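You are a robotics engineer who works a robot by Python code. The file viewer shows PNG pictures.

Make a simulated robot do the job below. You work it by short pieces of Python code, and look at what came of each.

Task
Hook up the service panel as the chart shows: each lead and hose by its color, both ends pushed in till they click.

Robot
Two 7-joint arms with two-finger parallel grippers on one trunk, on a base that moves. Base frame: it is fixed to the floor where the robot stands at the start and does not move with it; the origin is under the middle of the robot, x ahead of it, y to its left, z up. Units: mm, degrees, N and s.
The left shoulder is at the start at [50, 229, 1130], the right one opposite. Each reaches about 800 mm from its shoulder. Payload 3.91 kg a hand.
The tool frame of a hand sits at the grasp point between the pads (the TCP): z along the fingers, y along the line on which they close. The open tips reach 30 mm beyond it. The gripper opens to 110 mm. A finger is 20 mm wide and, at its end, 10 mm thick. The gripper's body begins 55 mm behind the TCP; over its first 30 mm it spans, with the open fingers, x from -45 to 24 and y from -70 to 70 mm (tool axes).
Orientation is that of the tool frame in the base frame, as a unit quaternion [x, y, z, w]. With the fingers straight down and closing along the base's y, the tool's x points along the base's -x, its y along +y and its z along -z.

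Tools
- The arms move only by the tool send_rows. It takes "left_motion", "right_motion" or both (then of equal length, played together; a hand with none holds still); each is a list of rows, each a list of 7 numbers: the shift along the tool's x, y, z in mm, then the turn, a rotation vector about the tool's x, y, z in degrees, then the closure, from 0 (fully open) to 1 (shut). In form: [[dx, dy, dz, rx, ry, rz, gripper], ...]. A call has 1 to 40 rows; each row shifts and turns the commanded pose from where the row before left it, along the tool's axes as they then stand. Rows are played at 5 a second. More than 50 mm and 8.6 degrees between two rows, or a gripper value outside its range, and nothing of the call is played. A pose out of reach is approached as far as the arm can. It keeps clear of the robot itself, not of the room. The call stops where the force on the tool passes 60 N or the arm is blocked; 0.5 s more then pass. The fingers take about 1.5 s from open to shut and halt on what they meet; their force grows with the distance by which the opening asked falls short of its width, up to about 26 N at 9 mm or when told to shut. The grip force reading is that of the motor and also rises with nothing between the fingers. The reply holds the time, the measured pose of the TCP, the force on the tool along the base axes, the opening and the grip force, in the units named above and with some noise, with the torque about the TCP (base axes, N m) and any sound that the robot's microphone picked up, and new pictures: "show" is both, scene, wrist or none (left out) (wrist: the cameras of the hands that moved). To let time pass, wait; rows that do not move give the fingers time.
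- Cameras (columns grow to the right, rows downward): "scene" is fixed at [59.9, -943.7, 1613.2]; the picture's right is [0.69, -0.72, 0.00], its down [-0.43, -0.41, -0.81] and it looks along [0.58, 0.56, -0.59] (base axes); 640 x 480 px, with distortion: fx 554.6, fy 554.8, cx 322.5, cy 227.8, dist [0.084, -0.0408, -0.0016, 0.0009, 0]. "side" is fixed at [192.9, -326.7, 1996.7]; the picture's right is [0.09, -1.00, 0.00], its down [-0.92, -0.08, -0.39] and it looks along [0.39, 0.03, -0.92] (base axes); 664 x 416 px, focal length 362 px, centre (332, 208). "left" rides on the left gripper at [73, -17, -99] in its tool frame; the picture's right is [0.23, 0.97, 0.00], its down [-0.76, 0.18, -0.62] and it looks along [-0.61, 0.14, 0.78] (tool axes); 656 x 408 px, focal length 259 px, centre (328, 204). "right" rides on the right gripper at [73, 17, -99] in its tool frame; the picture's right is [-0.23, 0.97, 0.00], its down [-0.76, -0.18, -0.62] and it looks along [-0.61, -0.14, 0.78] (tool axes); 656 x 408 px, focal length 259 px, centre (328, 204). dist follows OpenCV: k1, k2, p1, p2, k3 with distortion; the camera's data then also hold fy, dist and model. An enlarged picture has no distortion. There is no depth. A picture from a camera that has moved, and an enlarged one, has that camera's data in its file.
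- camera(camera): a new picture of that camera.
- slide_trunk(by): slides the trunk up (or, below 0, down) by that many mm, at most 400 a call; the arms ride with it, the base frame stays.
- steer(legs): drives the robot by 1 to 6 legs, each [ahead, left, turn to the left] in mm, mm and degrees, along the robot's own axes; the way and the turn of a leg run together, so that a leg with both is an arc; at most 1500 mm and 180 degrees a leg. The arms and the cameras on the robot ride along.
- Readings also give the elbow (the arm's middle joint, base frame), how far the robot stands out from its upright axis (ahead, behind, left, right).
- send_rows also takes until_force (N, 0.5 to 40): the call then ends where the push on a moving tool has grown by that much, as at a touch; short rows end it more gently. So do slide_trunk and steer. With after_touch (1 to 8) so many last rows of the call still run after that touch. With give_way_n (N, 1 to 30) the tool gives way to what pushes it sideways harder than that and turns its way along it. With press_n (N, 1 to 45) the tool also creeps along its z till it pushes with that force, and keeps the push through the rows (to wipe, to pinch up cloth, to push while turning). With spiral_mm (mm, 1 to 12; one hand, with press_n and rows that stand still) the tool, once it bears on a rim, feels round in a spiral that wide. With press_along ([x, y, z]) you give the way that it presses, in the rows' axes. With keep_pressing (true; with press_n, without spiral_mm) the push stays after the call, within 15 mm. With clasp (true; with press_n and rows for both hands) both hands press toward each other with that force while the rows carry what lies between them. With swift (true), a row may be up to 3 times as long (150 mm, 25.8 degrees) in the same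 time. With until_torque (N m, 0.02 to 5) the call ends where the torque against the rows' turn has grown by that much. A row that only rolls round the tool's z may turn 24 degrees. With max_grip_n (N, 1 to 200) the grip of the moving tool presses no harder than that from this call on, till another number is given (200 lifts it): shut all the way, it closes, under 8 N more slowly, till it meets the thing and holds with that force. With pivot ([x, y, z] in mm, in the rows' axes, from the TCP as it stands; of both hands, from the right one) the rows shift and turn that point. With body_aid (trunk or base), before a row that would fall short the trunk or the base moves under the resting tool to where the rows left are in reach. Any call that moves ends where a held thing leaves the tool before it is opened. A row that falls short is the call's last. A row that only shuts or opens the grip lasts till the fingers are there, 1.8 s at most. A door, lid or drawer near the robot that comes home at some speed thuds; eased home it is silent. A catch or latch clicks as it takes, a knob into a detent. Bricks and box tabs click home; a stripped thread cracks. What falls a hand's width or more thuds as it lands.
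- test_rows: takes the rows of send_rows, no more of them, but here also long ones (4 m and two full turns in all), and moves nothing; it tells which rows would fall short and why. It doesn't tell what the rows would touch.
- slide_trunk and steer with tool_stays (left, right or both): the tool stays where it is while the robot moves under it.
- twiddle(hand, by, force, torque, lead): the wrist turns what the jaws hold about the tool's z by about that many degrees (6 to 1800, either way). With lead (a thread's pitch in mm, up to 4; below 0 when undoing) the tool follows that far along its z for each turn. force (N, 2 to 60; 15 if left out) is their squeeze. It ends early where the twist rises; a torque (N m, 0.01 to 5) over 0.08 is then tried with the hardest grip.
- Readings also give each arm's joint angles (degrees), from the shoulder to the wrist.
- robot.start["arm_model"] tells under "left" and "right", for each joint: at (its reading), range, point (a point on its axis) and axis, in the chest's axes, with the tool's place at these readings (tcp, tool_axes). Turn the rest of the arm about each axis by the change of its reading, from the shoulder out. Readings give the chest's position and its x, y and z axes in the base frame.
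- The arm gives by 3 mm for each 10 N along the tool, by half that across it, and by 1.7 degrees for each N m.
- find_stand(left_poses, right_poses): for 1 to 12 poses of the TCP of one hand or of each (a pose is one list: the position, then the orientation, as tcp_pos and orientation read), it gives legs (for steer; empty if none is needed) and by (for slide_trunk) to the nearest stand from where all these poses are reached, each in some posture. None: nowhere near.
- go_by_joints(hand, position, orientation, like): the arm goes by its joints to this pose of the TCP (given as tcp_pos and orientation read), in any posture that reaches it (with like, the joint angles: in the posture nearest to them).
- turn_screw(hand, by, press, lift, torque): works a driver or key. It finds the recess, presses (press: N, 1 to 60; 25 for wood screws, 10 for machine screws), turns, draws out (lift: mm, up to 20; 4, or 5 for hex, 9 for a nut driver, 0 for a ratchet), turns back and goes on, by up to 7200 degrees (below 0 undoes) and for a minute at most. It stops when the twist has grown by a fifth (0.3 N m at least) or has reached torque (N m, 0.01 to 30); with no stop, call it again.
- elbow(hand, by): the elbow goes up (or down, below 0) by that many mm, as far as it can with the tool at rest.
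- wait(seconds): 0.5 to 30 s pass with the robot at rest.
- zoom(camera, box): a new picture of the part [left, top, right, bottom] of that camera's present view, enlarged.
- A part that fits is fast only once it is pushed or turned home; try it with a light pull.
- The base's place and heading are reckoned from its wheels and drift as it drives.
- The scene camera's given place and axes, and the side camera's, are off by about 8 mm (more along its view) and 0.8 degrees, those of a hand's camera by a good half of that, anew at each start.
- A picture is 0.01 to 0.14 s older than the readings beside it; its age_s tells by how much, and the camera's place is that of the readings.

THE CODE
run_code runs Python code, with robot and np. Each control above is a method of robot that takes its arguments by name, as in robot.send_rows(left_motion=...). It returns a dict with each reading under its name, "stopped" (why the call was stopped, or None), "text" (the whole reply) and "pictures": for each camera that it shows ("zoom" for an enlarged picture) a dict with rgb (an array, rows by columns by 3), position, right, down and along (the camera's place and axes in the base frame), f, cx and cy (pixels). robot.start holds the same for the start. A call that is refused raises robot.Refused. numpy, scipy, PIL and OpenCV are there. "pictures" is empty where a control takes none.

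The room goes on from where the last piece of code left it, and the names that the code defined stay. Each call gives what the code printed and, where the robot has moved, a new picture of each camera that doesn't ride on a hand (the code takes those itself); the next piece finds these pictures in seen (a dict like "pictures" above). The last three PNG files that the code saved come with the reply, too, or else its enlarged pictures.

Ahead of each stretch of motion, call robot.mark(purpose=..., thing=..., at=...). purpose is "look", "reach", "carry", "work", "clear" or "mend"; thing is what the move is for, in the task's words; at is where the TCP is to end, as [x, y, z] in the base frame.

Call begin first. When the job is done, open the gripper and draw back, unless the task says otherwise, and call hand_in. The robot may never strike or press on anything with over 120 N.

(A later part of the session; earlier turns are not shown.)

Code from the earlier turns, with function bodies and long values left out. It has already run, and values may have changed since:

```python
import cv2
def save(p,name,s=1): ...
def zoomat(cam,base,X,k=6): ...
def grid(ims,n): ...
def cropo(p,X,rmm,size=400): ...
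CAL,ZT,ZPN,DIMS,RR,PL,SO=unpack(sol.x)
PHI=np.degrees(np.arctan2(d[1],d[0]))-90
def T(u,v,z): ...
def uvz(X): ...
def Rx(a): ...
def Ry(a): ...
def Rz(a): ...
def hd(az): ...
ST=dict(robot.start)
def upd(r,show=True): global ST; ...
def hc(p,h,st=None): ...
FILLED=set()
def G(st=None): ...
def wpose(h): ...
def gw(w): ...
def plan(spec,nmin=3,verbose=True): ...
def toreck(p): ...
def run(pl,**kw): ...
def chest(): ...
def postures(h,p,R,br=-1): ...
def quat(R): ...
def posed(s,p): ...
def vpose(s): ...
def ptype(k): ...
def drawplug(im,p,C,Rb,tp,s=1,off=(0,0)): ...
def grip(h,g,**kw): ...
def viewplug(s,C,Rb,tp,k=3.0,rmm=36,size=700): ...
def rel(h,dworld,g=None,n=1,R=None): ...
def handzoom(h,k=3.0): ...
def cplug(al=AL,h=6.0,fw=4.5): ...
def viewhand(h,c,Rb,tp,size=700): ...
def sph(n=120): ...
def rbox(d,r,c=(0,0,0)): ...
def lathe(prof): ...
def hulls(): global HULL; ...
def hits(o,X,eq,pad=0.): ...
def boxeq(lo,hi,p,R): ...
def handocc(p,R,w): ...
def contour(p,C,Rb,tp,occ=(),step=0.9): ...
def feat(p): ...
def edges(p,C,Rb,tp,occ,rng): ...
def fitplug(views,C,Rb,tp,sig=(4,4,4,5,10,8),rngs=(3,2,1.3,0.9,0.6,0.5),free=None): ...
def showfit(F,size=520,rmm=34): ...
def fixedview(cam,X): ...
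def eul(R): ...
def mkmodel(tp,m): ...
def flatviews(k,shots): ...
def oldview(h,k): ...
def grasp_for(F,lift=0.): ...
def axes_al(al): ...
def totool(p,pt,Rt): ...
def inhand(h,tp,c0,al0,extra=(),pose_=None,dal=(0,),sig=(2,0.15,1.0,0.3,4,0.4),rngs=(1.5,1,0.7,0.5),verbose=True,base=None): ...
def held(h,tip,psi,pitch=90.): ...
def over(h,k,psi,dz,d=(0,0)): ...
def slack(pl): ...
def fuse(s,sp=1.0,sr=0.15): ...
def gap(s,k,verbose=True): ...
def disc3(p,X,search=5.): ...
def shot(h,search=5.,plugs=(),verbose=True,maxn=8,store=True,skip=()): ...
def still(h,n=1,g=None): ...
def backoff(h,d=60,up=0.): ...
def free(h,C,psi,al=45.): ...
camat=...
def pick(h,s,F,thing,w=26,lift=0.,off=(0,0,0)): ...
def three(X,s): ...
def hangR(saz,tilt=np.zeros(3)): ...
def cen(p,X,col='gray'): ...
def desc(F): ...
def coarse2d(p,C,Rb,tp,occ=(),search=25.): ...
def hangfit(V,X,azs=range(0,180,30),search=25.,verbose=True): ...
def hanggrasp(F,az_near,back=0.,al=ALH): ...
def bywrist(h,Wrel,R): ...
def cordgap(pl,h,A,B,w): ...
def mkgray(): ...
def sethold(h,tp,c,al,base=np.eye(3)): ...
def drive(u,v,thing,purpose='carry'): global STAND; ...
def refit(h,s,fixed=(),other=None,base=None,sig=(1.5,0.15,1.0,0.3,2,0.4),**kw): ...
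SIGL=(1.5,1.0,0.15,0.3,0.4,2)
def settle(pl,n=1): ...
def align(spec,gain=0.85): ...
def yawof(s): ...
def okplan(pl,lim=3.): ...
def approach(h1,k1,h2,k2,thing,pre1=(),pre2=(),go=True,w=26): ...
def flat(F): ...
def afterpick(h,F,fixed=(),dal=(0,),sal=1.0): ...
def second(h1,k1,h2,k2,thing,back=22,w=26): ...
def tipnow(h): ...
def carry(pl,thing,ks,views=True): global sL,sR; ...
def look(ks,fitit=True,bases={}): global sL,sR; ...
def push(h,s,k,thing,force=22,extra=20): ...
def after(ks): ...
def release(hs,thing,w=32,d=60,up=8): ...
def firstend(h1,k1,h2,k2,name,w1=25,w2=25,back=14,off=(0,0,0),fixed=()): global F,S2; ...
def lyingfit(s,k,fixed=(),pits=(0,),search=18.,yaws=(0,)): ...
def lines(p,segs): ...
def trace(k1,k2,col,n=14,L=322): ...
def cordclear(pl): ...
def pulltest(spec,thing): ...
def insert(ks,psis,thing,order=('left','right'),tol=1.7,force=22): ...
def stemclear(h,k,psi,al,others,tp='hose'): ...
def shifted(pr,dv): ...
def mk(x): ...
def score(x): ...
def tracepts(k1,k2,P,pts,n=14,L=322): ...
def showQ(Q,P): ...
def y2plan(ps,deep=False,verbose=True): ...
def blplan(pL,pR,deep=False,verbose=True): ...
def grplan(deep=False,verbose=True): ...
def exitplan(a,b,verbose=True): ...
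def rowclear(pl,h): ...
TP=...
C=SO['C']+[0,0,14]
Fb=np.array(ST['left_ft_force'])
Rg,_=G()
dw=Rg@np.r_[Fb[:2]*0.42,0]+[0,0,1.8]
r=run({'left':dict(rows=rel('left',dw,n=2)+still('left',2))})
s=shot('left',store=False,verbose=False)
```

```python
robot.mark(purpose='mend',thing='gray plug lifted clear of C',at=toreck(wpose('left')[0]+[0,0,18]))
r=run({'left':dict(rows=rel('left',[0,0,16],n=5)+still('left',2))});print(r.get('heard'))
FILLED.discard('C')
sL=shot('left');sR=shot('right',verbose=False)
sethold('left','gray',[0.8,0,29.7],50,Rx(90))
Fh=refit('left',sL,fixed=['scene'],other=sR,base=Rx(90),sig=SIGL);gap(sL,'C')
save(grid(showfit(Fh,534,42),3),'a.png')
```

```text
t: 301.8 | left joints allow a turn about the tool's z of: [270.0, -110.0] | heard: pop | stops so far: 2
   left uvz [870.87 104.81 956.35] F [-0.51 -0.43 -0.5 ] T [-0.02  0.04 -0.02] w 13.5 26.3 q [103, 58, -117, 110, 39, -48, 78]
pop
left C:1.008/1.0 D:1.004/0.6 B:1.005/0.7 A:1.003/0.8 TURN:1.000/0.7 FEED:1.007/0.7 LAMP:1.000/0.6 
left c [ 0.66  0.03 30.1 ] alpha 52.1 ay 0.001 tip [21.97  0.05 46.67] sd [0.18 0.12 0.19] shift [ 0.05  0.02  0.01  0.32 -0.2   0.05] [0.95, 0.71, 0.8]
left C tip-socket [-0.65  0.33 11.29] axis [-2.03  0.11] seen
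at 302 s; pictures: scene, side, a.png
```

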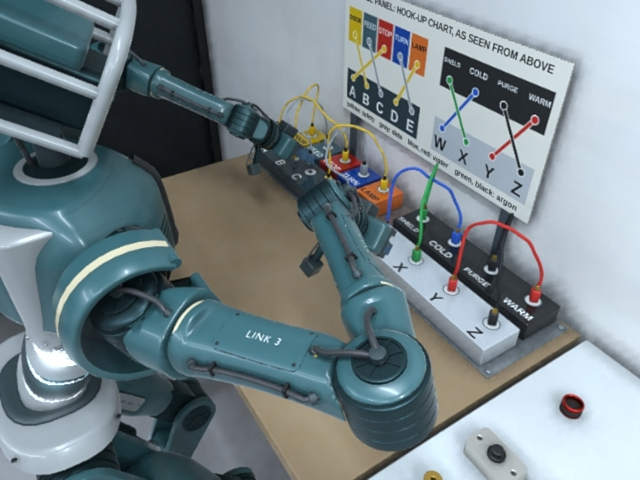

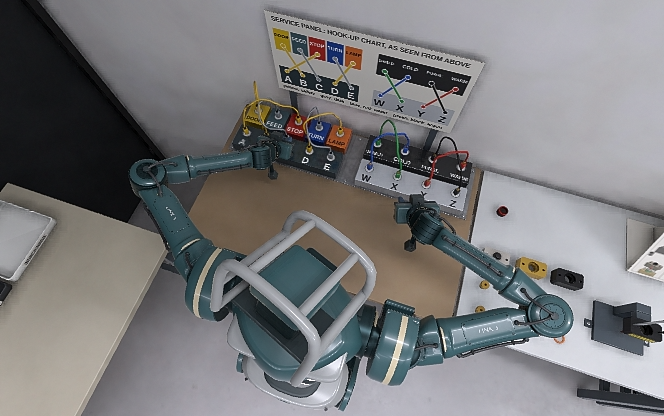

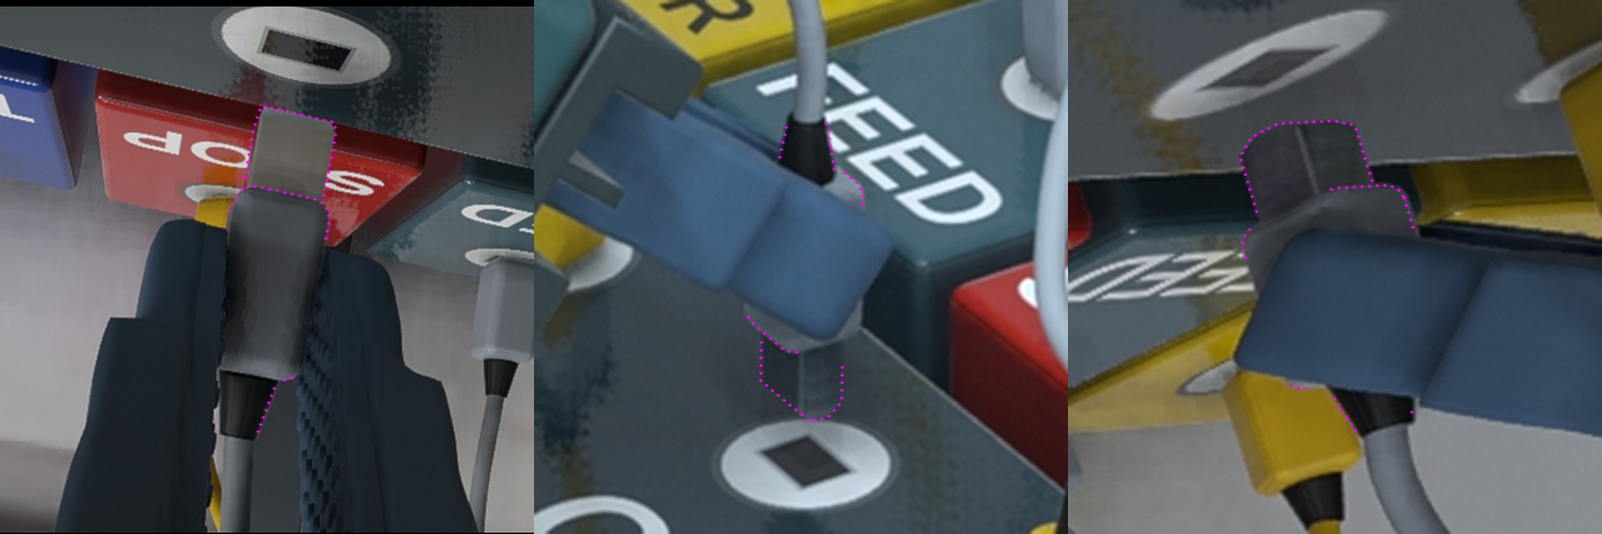

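```python
robot.mark(purpose='mend',thing='gray plug back into C',at=toreck(over('left','C',0,4)[0]))
align({'left':(sL,'C',0,4.5)},gain=0.8)
s=shot('left',store=False,verbose=False);d,_,_=gap(s,'C')
if np.hypot(*d[:2])<1.5:
    r,rest=push('left',s,'C','first gray lead');print(r.get('heard'),rest)
save(grid([handzoom('left',3.5)['rgb'],zoomat('right',hc(robot.camera(camera='right')['pictures']['right'],'right'),C,6)['rgb']],2),'a.png')
```

```text
t: 302.7 | left joints allow a turn about the tool's z of: [270.0, -200.0] | stops so far: 2
   left uvz [869.93 104.89 948.45] F [ 0.09 -1.21  0.7 ] T [ 0.03 -0.01  0.02] w 13.5 26.1 q [100, 58, -117, 111, 33, -48, 81]
left C tip-socket [-0.15 -0.88  4.07] axis [ 0.05 -0.  ] seen
t: 305.1 | left joints allow a turn about the tool's z of: [280.0, -190.0] | heard: snap | stops so far: 2 | stopped in row 9 (left hand): the force on the tool changed by as much as was asked; the commanded pose now lies on the row's line, as far along as the tool got
   left uvz [869.45 105.6  931.15] F [-0.49 -1.36  3.5 ] T [-0.05 -0.07  0.  ] w 13.5 26.5 q [97, 58, -117, 110, 27, -47, 85]
left C tip-socket [  1.14  -0.07 -13.33] axis [1.24 0.18] NOT SEEN
snap -0.3323299754732716
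at 305 s; pictures: scene, side, a.png
```

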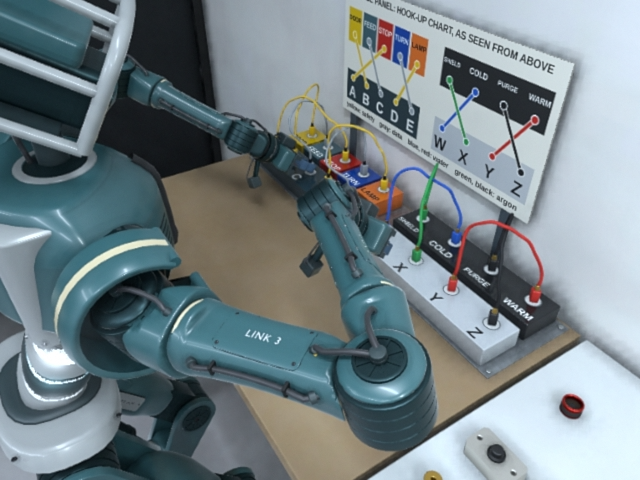

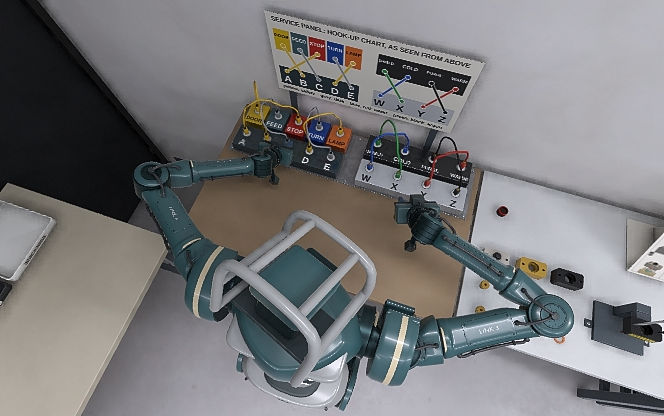

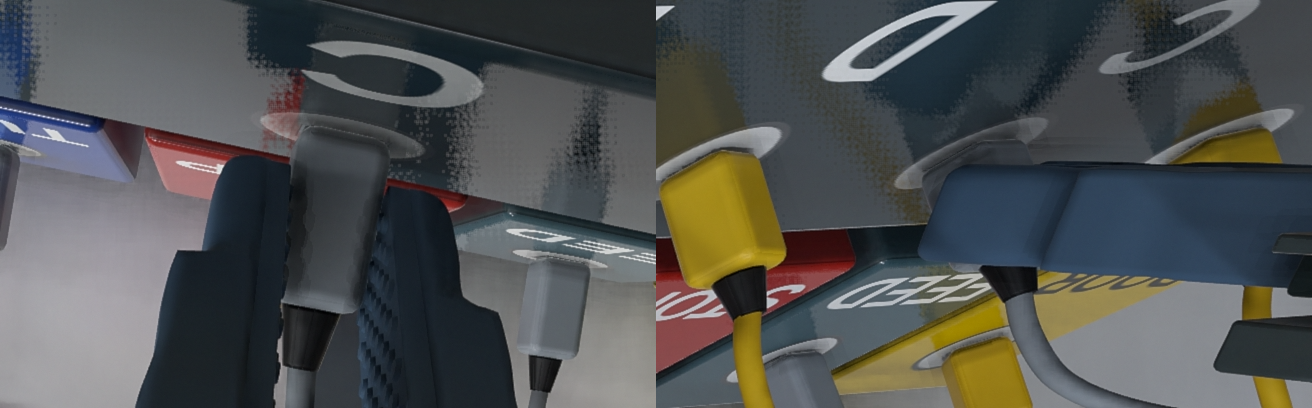

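```python
FILLED.add('C')
robot.mark(purpose='work',thing='gray plug in C, light pull',at=toreck(wpose('left')[0]))
r=run({'left':dict(rows=rel('left',[0,0,5.4],n=2)+still('left',2))});print(r.get('heard'))
s=shot('left',store=False,verbose=False);gap(s,'C')
save(grid([handzoom('left',3.5)['rgb'],zoomat('right',hc(robot.camera(camera='right')['pictures']['right'],'right'),C,6)['rgb']],2),'a.png')
```

```text
t: 306.0 | left joints allow a turn about the tool's z of: [280.0, -200.0] | stops so far: 2
   left uvz [870.56 105.25 931.45] F [ 4.64 -2.57 -5.3 ] T [-0.1  -0.08 -0.1 ] w 13.5 25.9 q [97, 58, -117, 110, 30, -47, 84]
None
left C tip-socket [  0.71   0.08 -13.31] axis [-0.08  0.16] seen
at 306 s; pictures: scene, side, a.png
```

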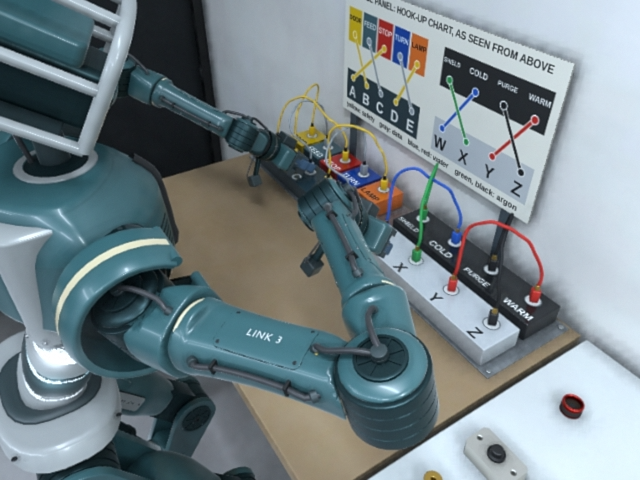

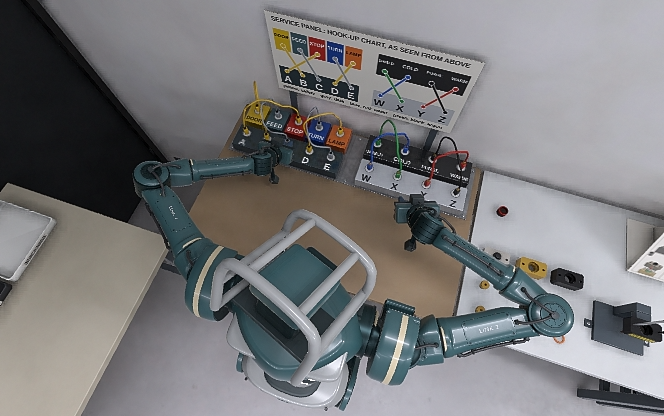

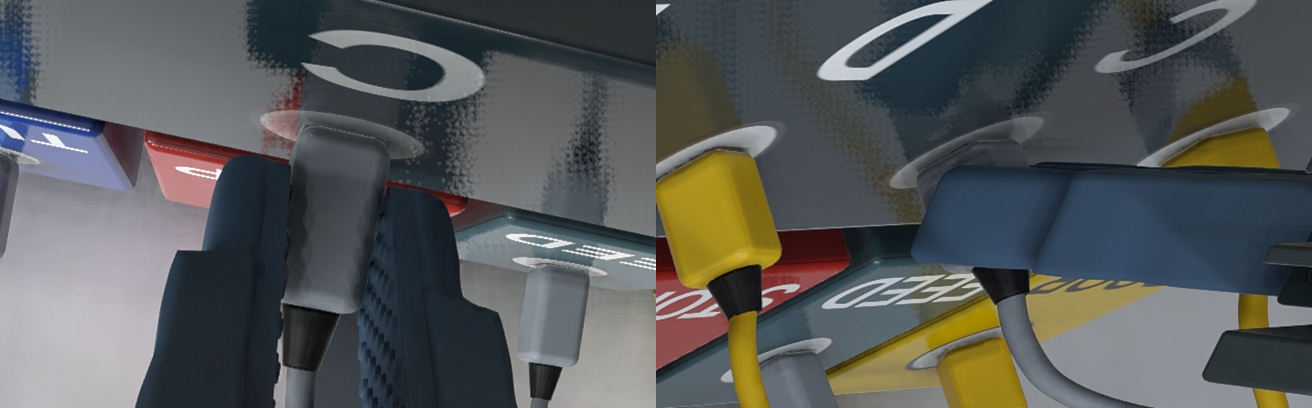

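```python
b=backoff('left',65,-8)
pl=plan({'left':dict(wps=[b,(b[0]+T(-95,0,45),b[1])],g=gw(32))});rowclear(pl,'left')
if okplan(pl):
    pl['left']['rows']=still('left',1,gw(32))+pl['left']['rows']
    robot.mark(purpose='clear',thing='first gray lead',at=toreck(pl['left']['P'][-1]));r=run(settle(pl));print(r.get('heard'))
def seated():
    sL=shot('left',verbose=False);sR=shot('right',verbose=False);ims=[]
    for k,tp in TP.items():
        C=SO[k]+[0,0,14];occ=[boxeq([-60,-60,-60],[60,60,0.2],SO[k],Rz(PHI))]
        s=sL if tp!='hose' else sR;pt,Rt=fuse(s);h=s['h'];b=hc(s['base'],h)
        V=[(fixedview('scene',C),occ,1,0.4)] if k not in('D','E','W') else []
        V.append((camat(s,zoomat(h,b,C,6),pt,Rt),occ,1,0.4))
        if k in('D','E','W','SHIELD','PURGE'): V.append((fixedview('side',C),occ,1,0.4))
        best=None
        for az in ((0,) if tp=='gray' else range(0,90,15)):
            Rb=Rz(PHI+az+(90 if tp=='gray' else 0))@Ry(90)
            try: Fk=fitplug(V,C,Rb,tp,sig=(4,0.5,0.5,8,1.5,1.5),rngs=(2.5,1.5,1,0.6))
            except Exception as e: continue
            if best is None or sum(Fk['score'])>sum(best['score']): best=Fk
        print(k,'height above seated',round(float(best['C'][2]-C[2]),1),'tilt',uvz(best['R'][:,0])[:2]*57.3,best['score'])
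        im=cropo(V[0 if k in('D','E','W') else 1][0],C,30,260)[0][::-1,::-1].copy();cv2.putText(im,k,(4,18),0,0.6,(255,255,0),2);ims.append(im)
    save(grid(ims,6),'a.png')
seated()
```

```text
left 6 rows; least clearance {'body': ('panel', 62.9), 'wrist': ('panel', 113.9), 'cam': ('table', 62.3), 'fing': ('C', 6.8)}
   left gray1 [15, 18, 30, 53, 78, 102, 111]
every row is in reach
t: 308.6 | left joints allow a turn about the tool's z of: [250.0, -90.0] | stops so far: 2
   left uvz [ 724.04  105.69 1012.15] F [-0.07 -0.12  0.4 ] T [ 0.   -0.01 -0.03] w 32.2 0.0 q [111, 80, -115, 144, 38, -65, 76]
   off left [-0.84 -0.23  2.97] 0.14
None
DOOR height above seated -0.2 tilt [-0.37  0.42] [1.0, 1.0]
B height above seated 0.2 tilt [-0.89  0.08] [1.0, 1.0]
STOP height above seated 0.2 tilt [0.46 1.32] [1.0, 0.79]
A height above seated 0.4 tilt [ 0.63 -1.  ] [1.0, 1.0]
LAMP height above seated 0.1 tilt [0.52 0.39] [1.0, 1.0]
D height above seated 0.4 tilt [-1.71  0.32] [1.0, 1.0]
FEED height above seated 0.2 tilt [-0.06 -1.75] [0.82, 0.69]
C height above seated 0.4 tilt [-2.17  0.14] [0.91, 0.9]
TURN height above seated 0.1 tilt [-1.19 -0.27] [0.93, 0.64]
E height above seated 0.2 tilt [-0.53 -0.19] [0.88, 0.92]
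SHIELD height above seated 0.3 tilt [-2.41  0.44] [0.92, 0.58, 1.0]
X height above seated -0.1 tilt [0.87 0.11] [1.0, 1.0]
COLD height above seated 0.3 tilt [-0.35  0.08] [1.0, 1.0]
W height above seated 0.3 tilt [-0.87  0.15] [1.0, 1.0]
PURGE height above seated 0.1 tilt [-0.4  -0.31] [0.83, 0.99, 0.92]
Z height above seated -0.1 tilt [-0.41 -0.07] [0.97, 0.95]
WARM height above seated 0.0 tilt [-0.42  0.16] [1.0, 1.0]
Y height above seated 0.1 tilt [0.13 0.37] [1.0, 1.0]
at 309 s; pictures: scene, side, a.png
```

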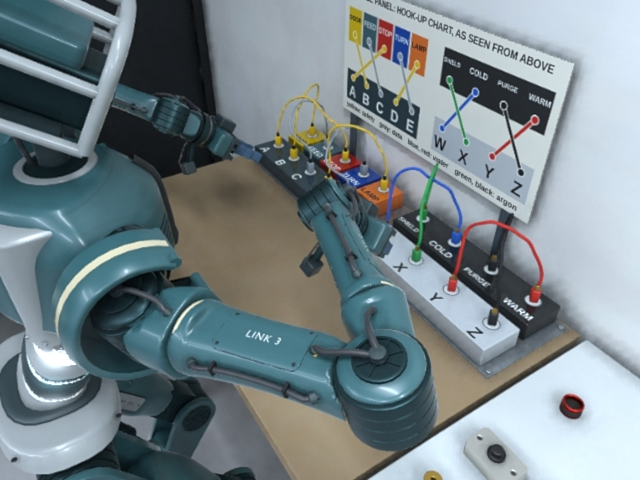

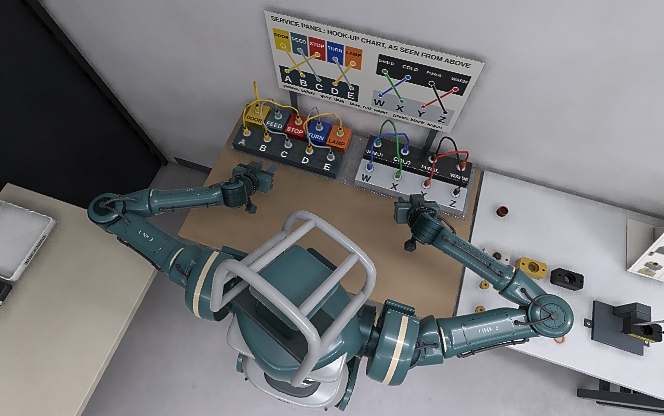

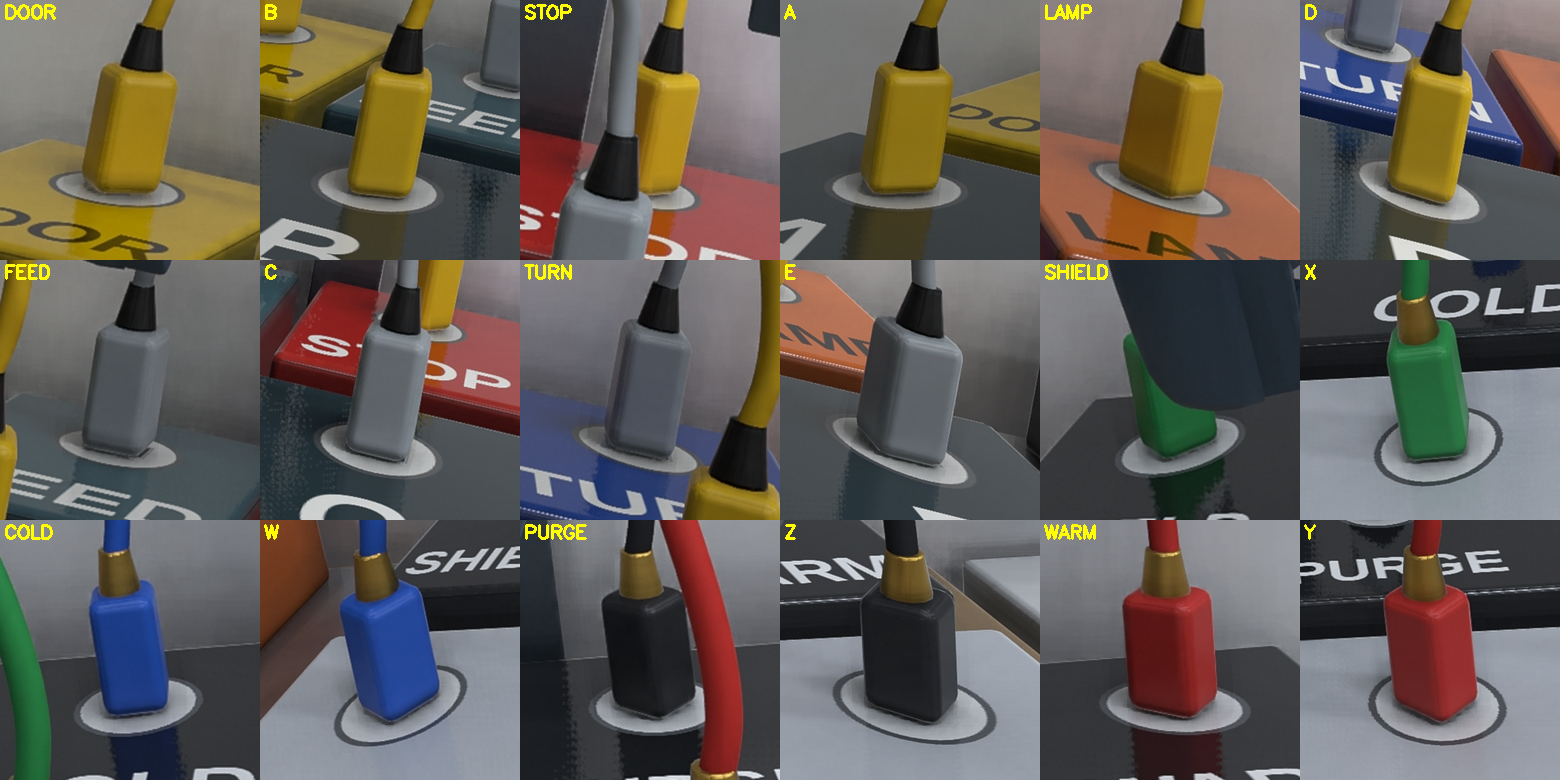

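```python
r=upd(robot.wait(seconds=8),False);print(r.get('heard'),ST['left_ft_force'],ST['right_ft_force'],ST['left_width'],ST['right_width'])
seated()
```

```text
None [0.8, 0.7, 0.3] [-0.5, 0.1, 0.5] 32.2 31.8
DOOR height above seated -0.2 tilt [-0.49  0.33] [1.0, 1.0]
B height above seated 0.1 tilt [-0.99  0.03] [1.0, 1.0]
STOP height above seated 0.2 tilt [0.42 1.29] [1.0, 0.79]
A height above seated 0.3 tilt [ 0.68 -0.99] [1.0, 1.0]
LAMP height above seated 0.1 tilt [0.6  0.41] [1.0, 1.0]
D height above seated 0.4 tilt [-1.71  0.3 ] [1.0, 1.0]
FEED height above seated 0.1 tilt [ 0.08 -1.84] [0.83, 0.7]
C height above seated 0.4 tilt [-2.29  0.16] [0.91, 0.9]
TURN height above seated 0.1 tilt [-1.19 -0.34] [0.92, 0.65]
E height above seated 0.2 tilt [-0.61 -0.12] [0.88, 0.92]
SHIELD height above seated 0.3 tilt [-2.5   0.39] [0.92, 0.58, 1.0]
X height above seated -0.0 tilt [ 0.81 -0.01] [1.0, 1.0]
COLD height above seated 0.3 tilt [-0.39  0.04] [1.0, 1.0]
W height above seated 0.3 tilt [-0.97  0.17] [1.0, 1.0]
PURGE height above seated 0.1 tilt [-0.26 -0.29] [0.82, 0.99, 0.92]
Z height above seated -0.2 tilt [-0.46 -0.05] [0.97, 0.95]
WARM height above seated 0.0 tilt [-0.37  0.13] [1.0, 1.0]
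Y height above seated 0.1 tilt [0.17 0.35] [1.0, 1.0]
at 317 s; pictures: scene, side, a.png
```

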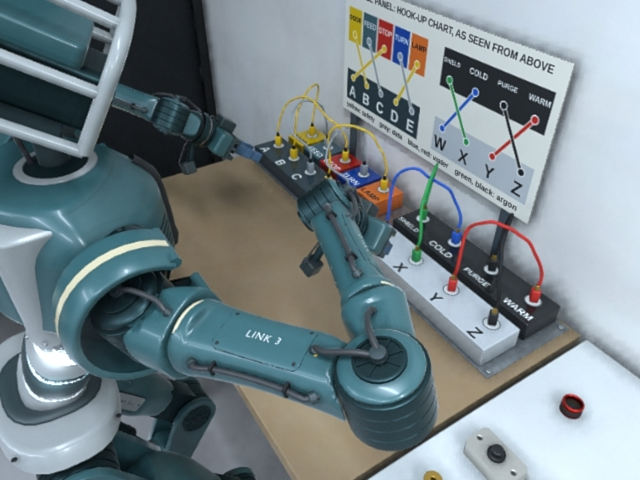

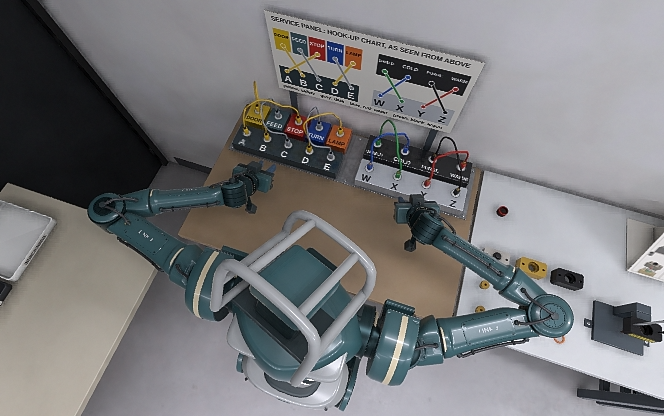

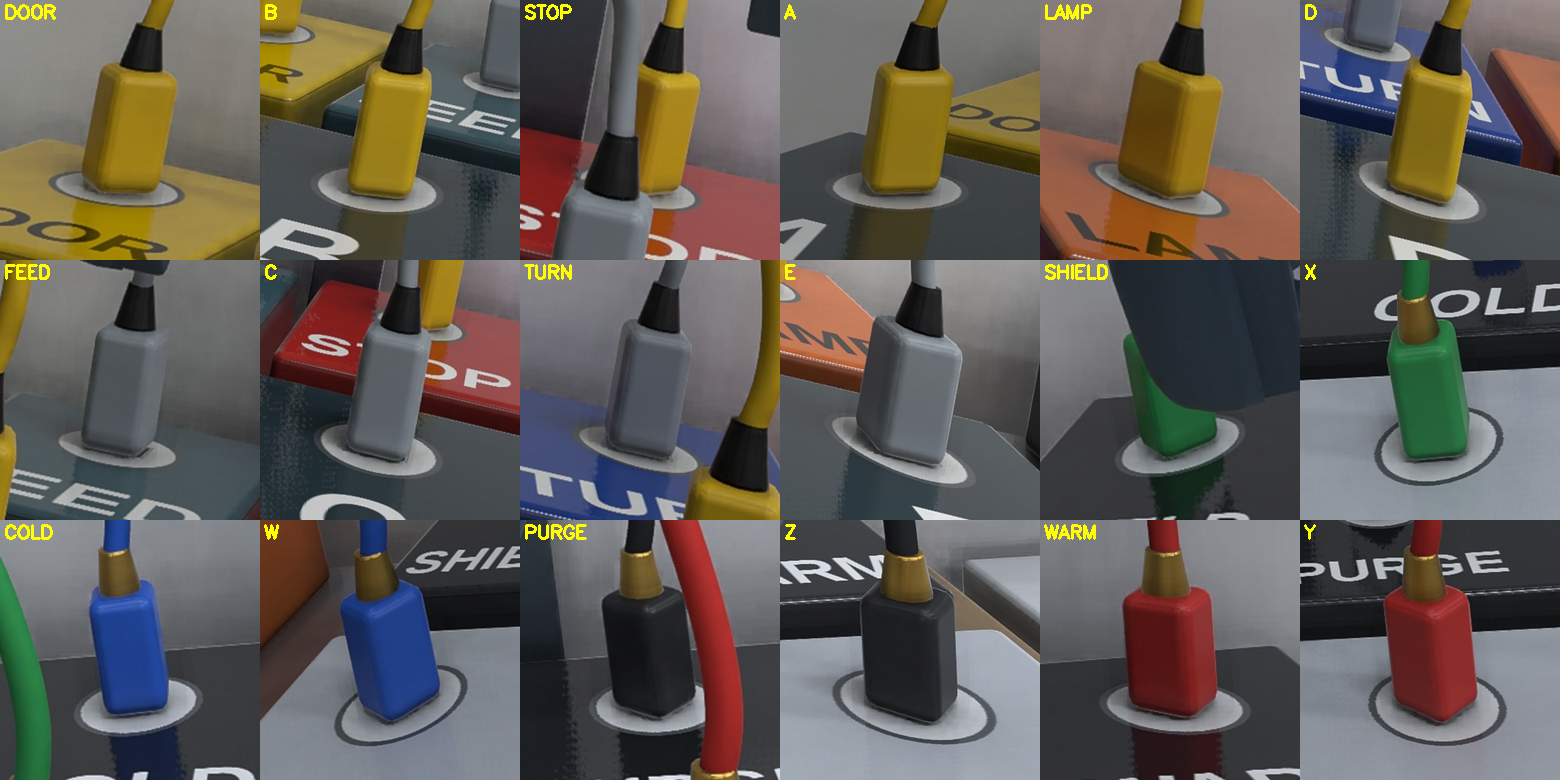

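Request:
hand_in()

```text
Handed in.
```

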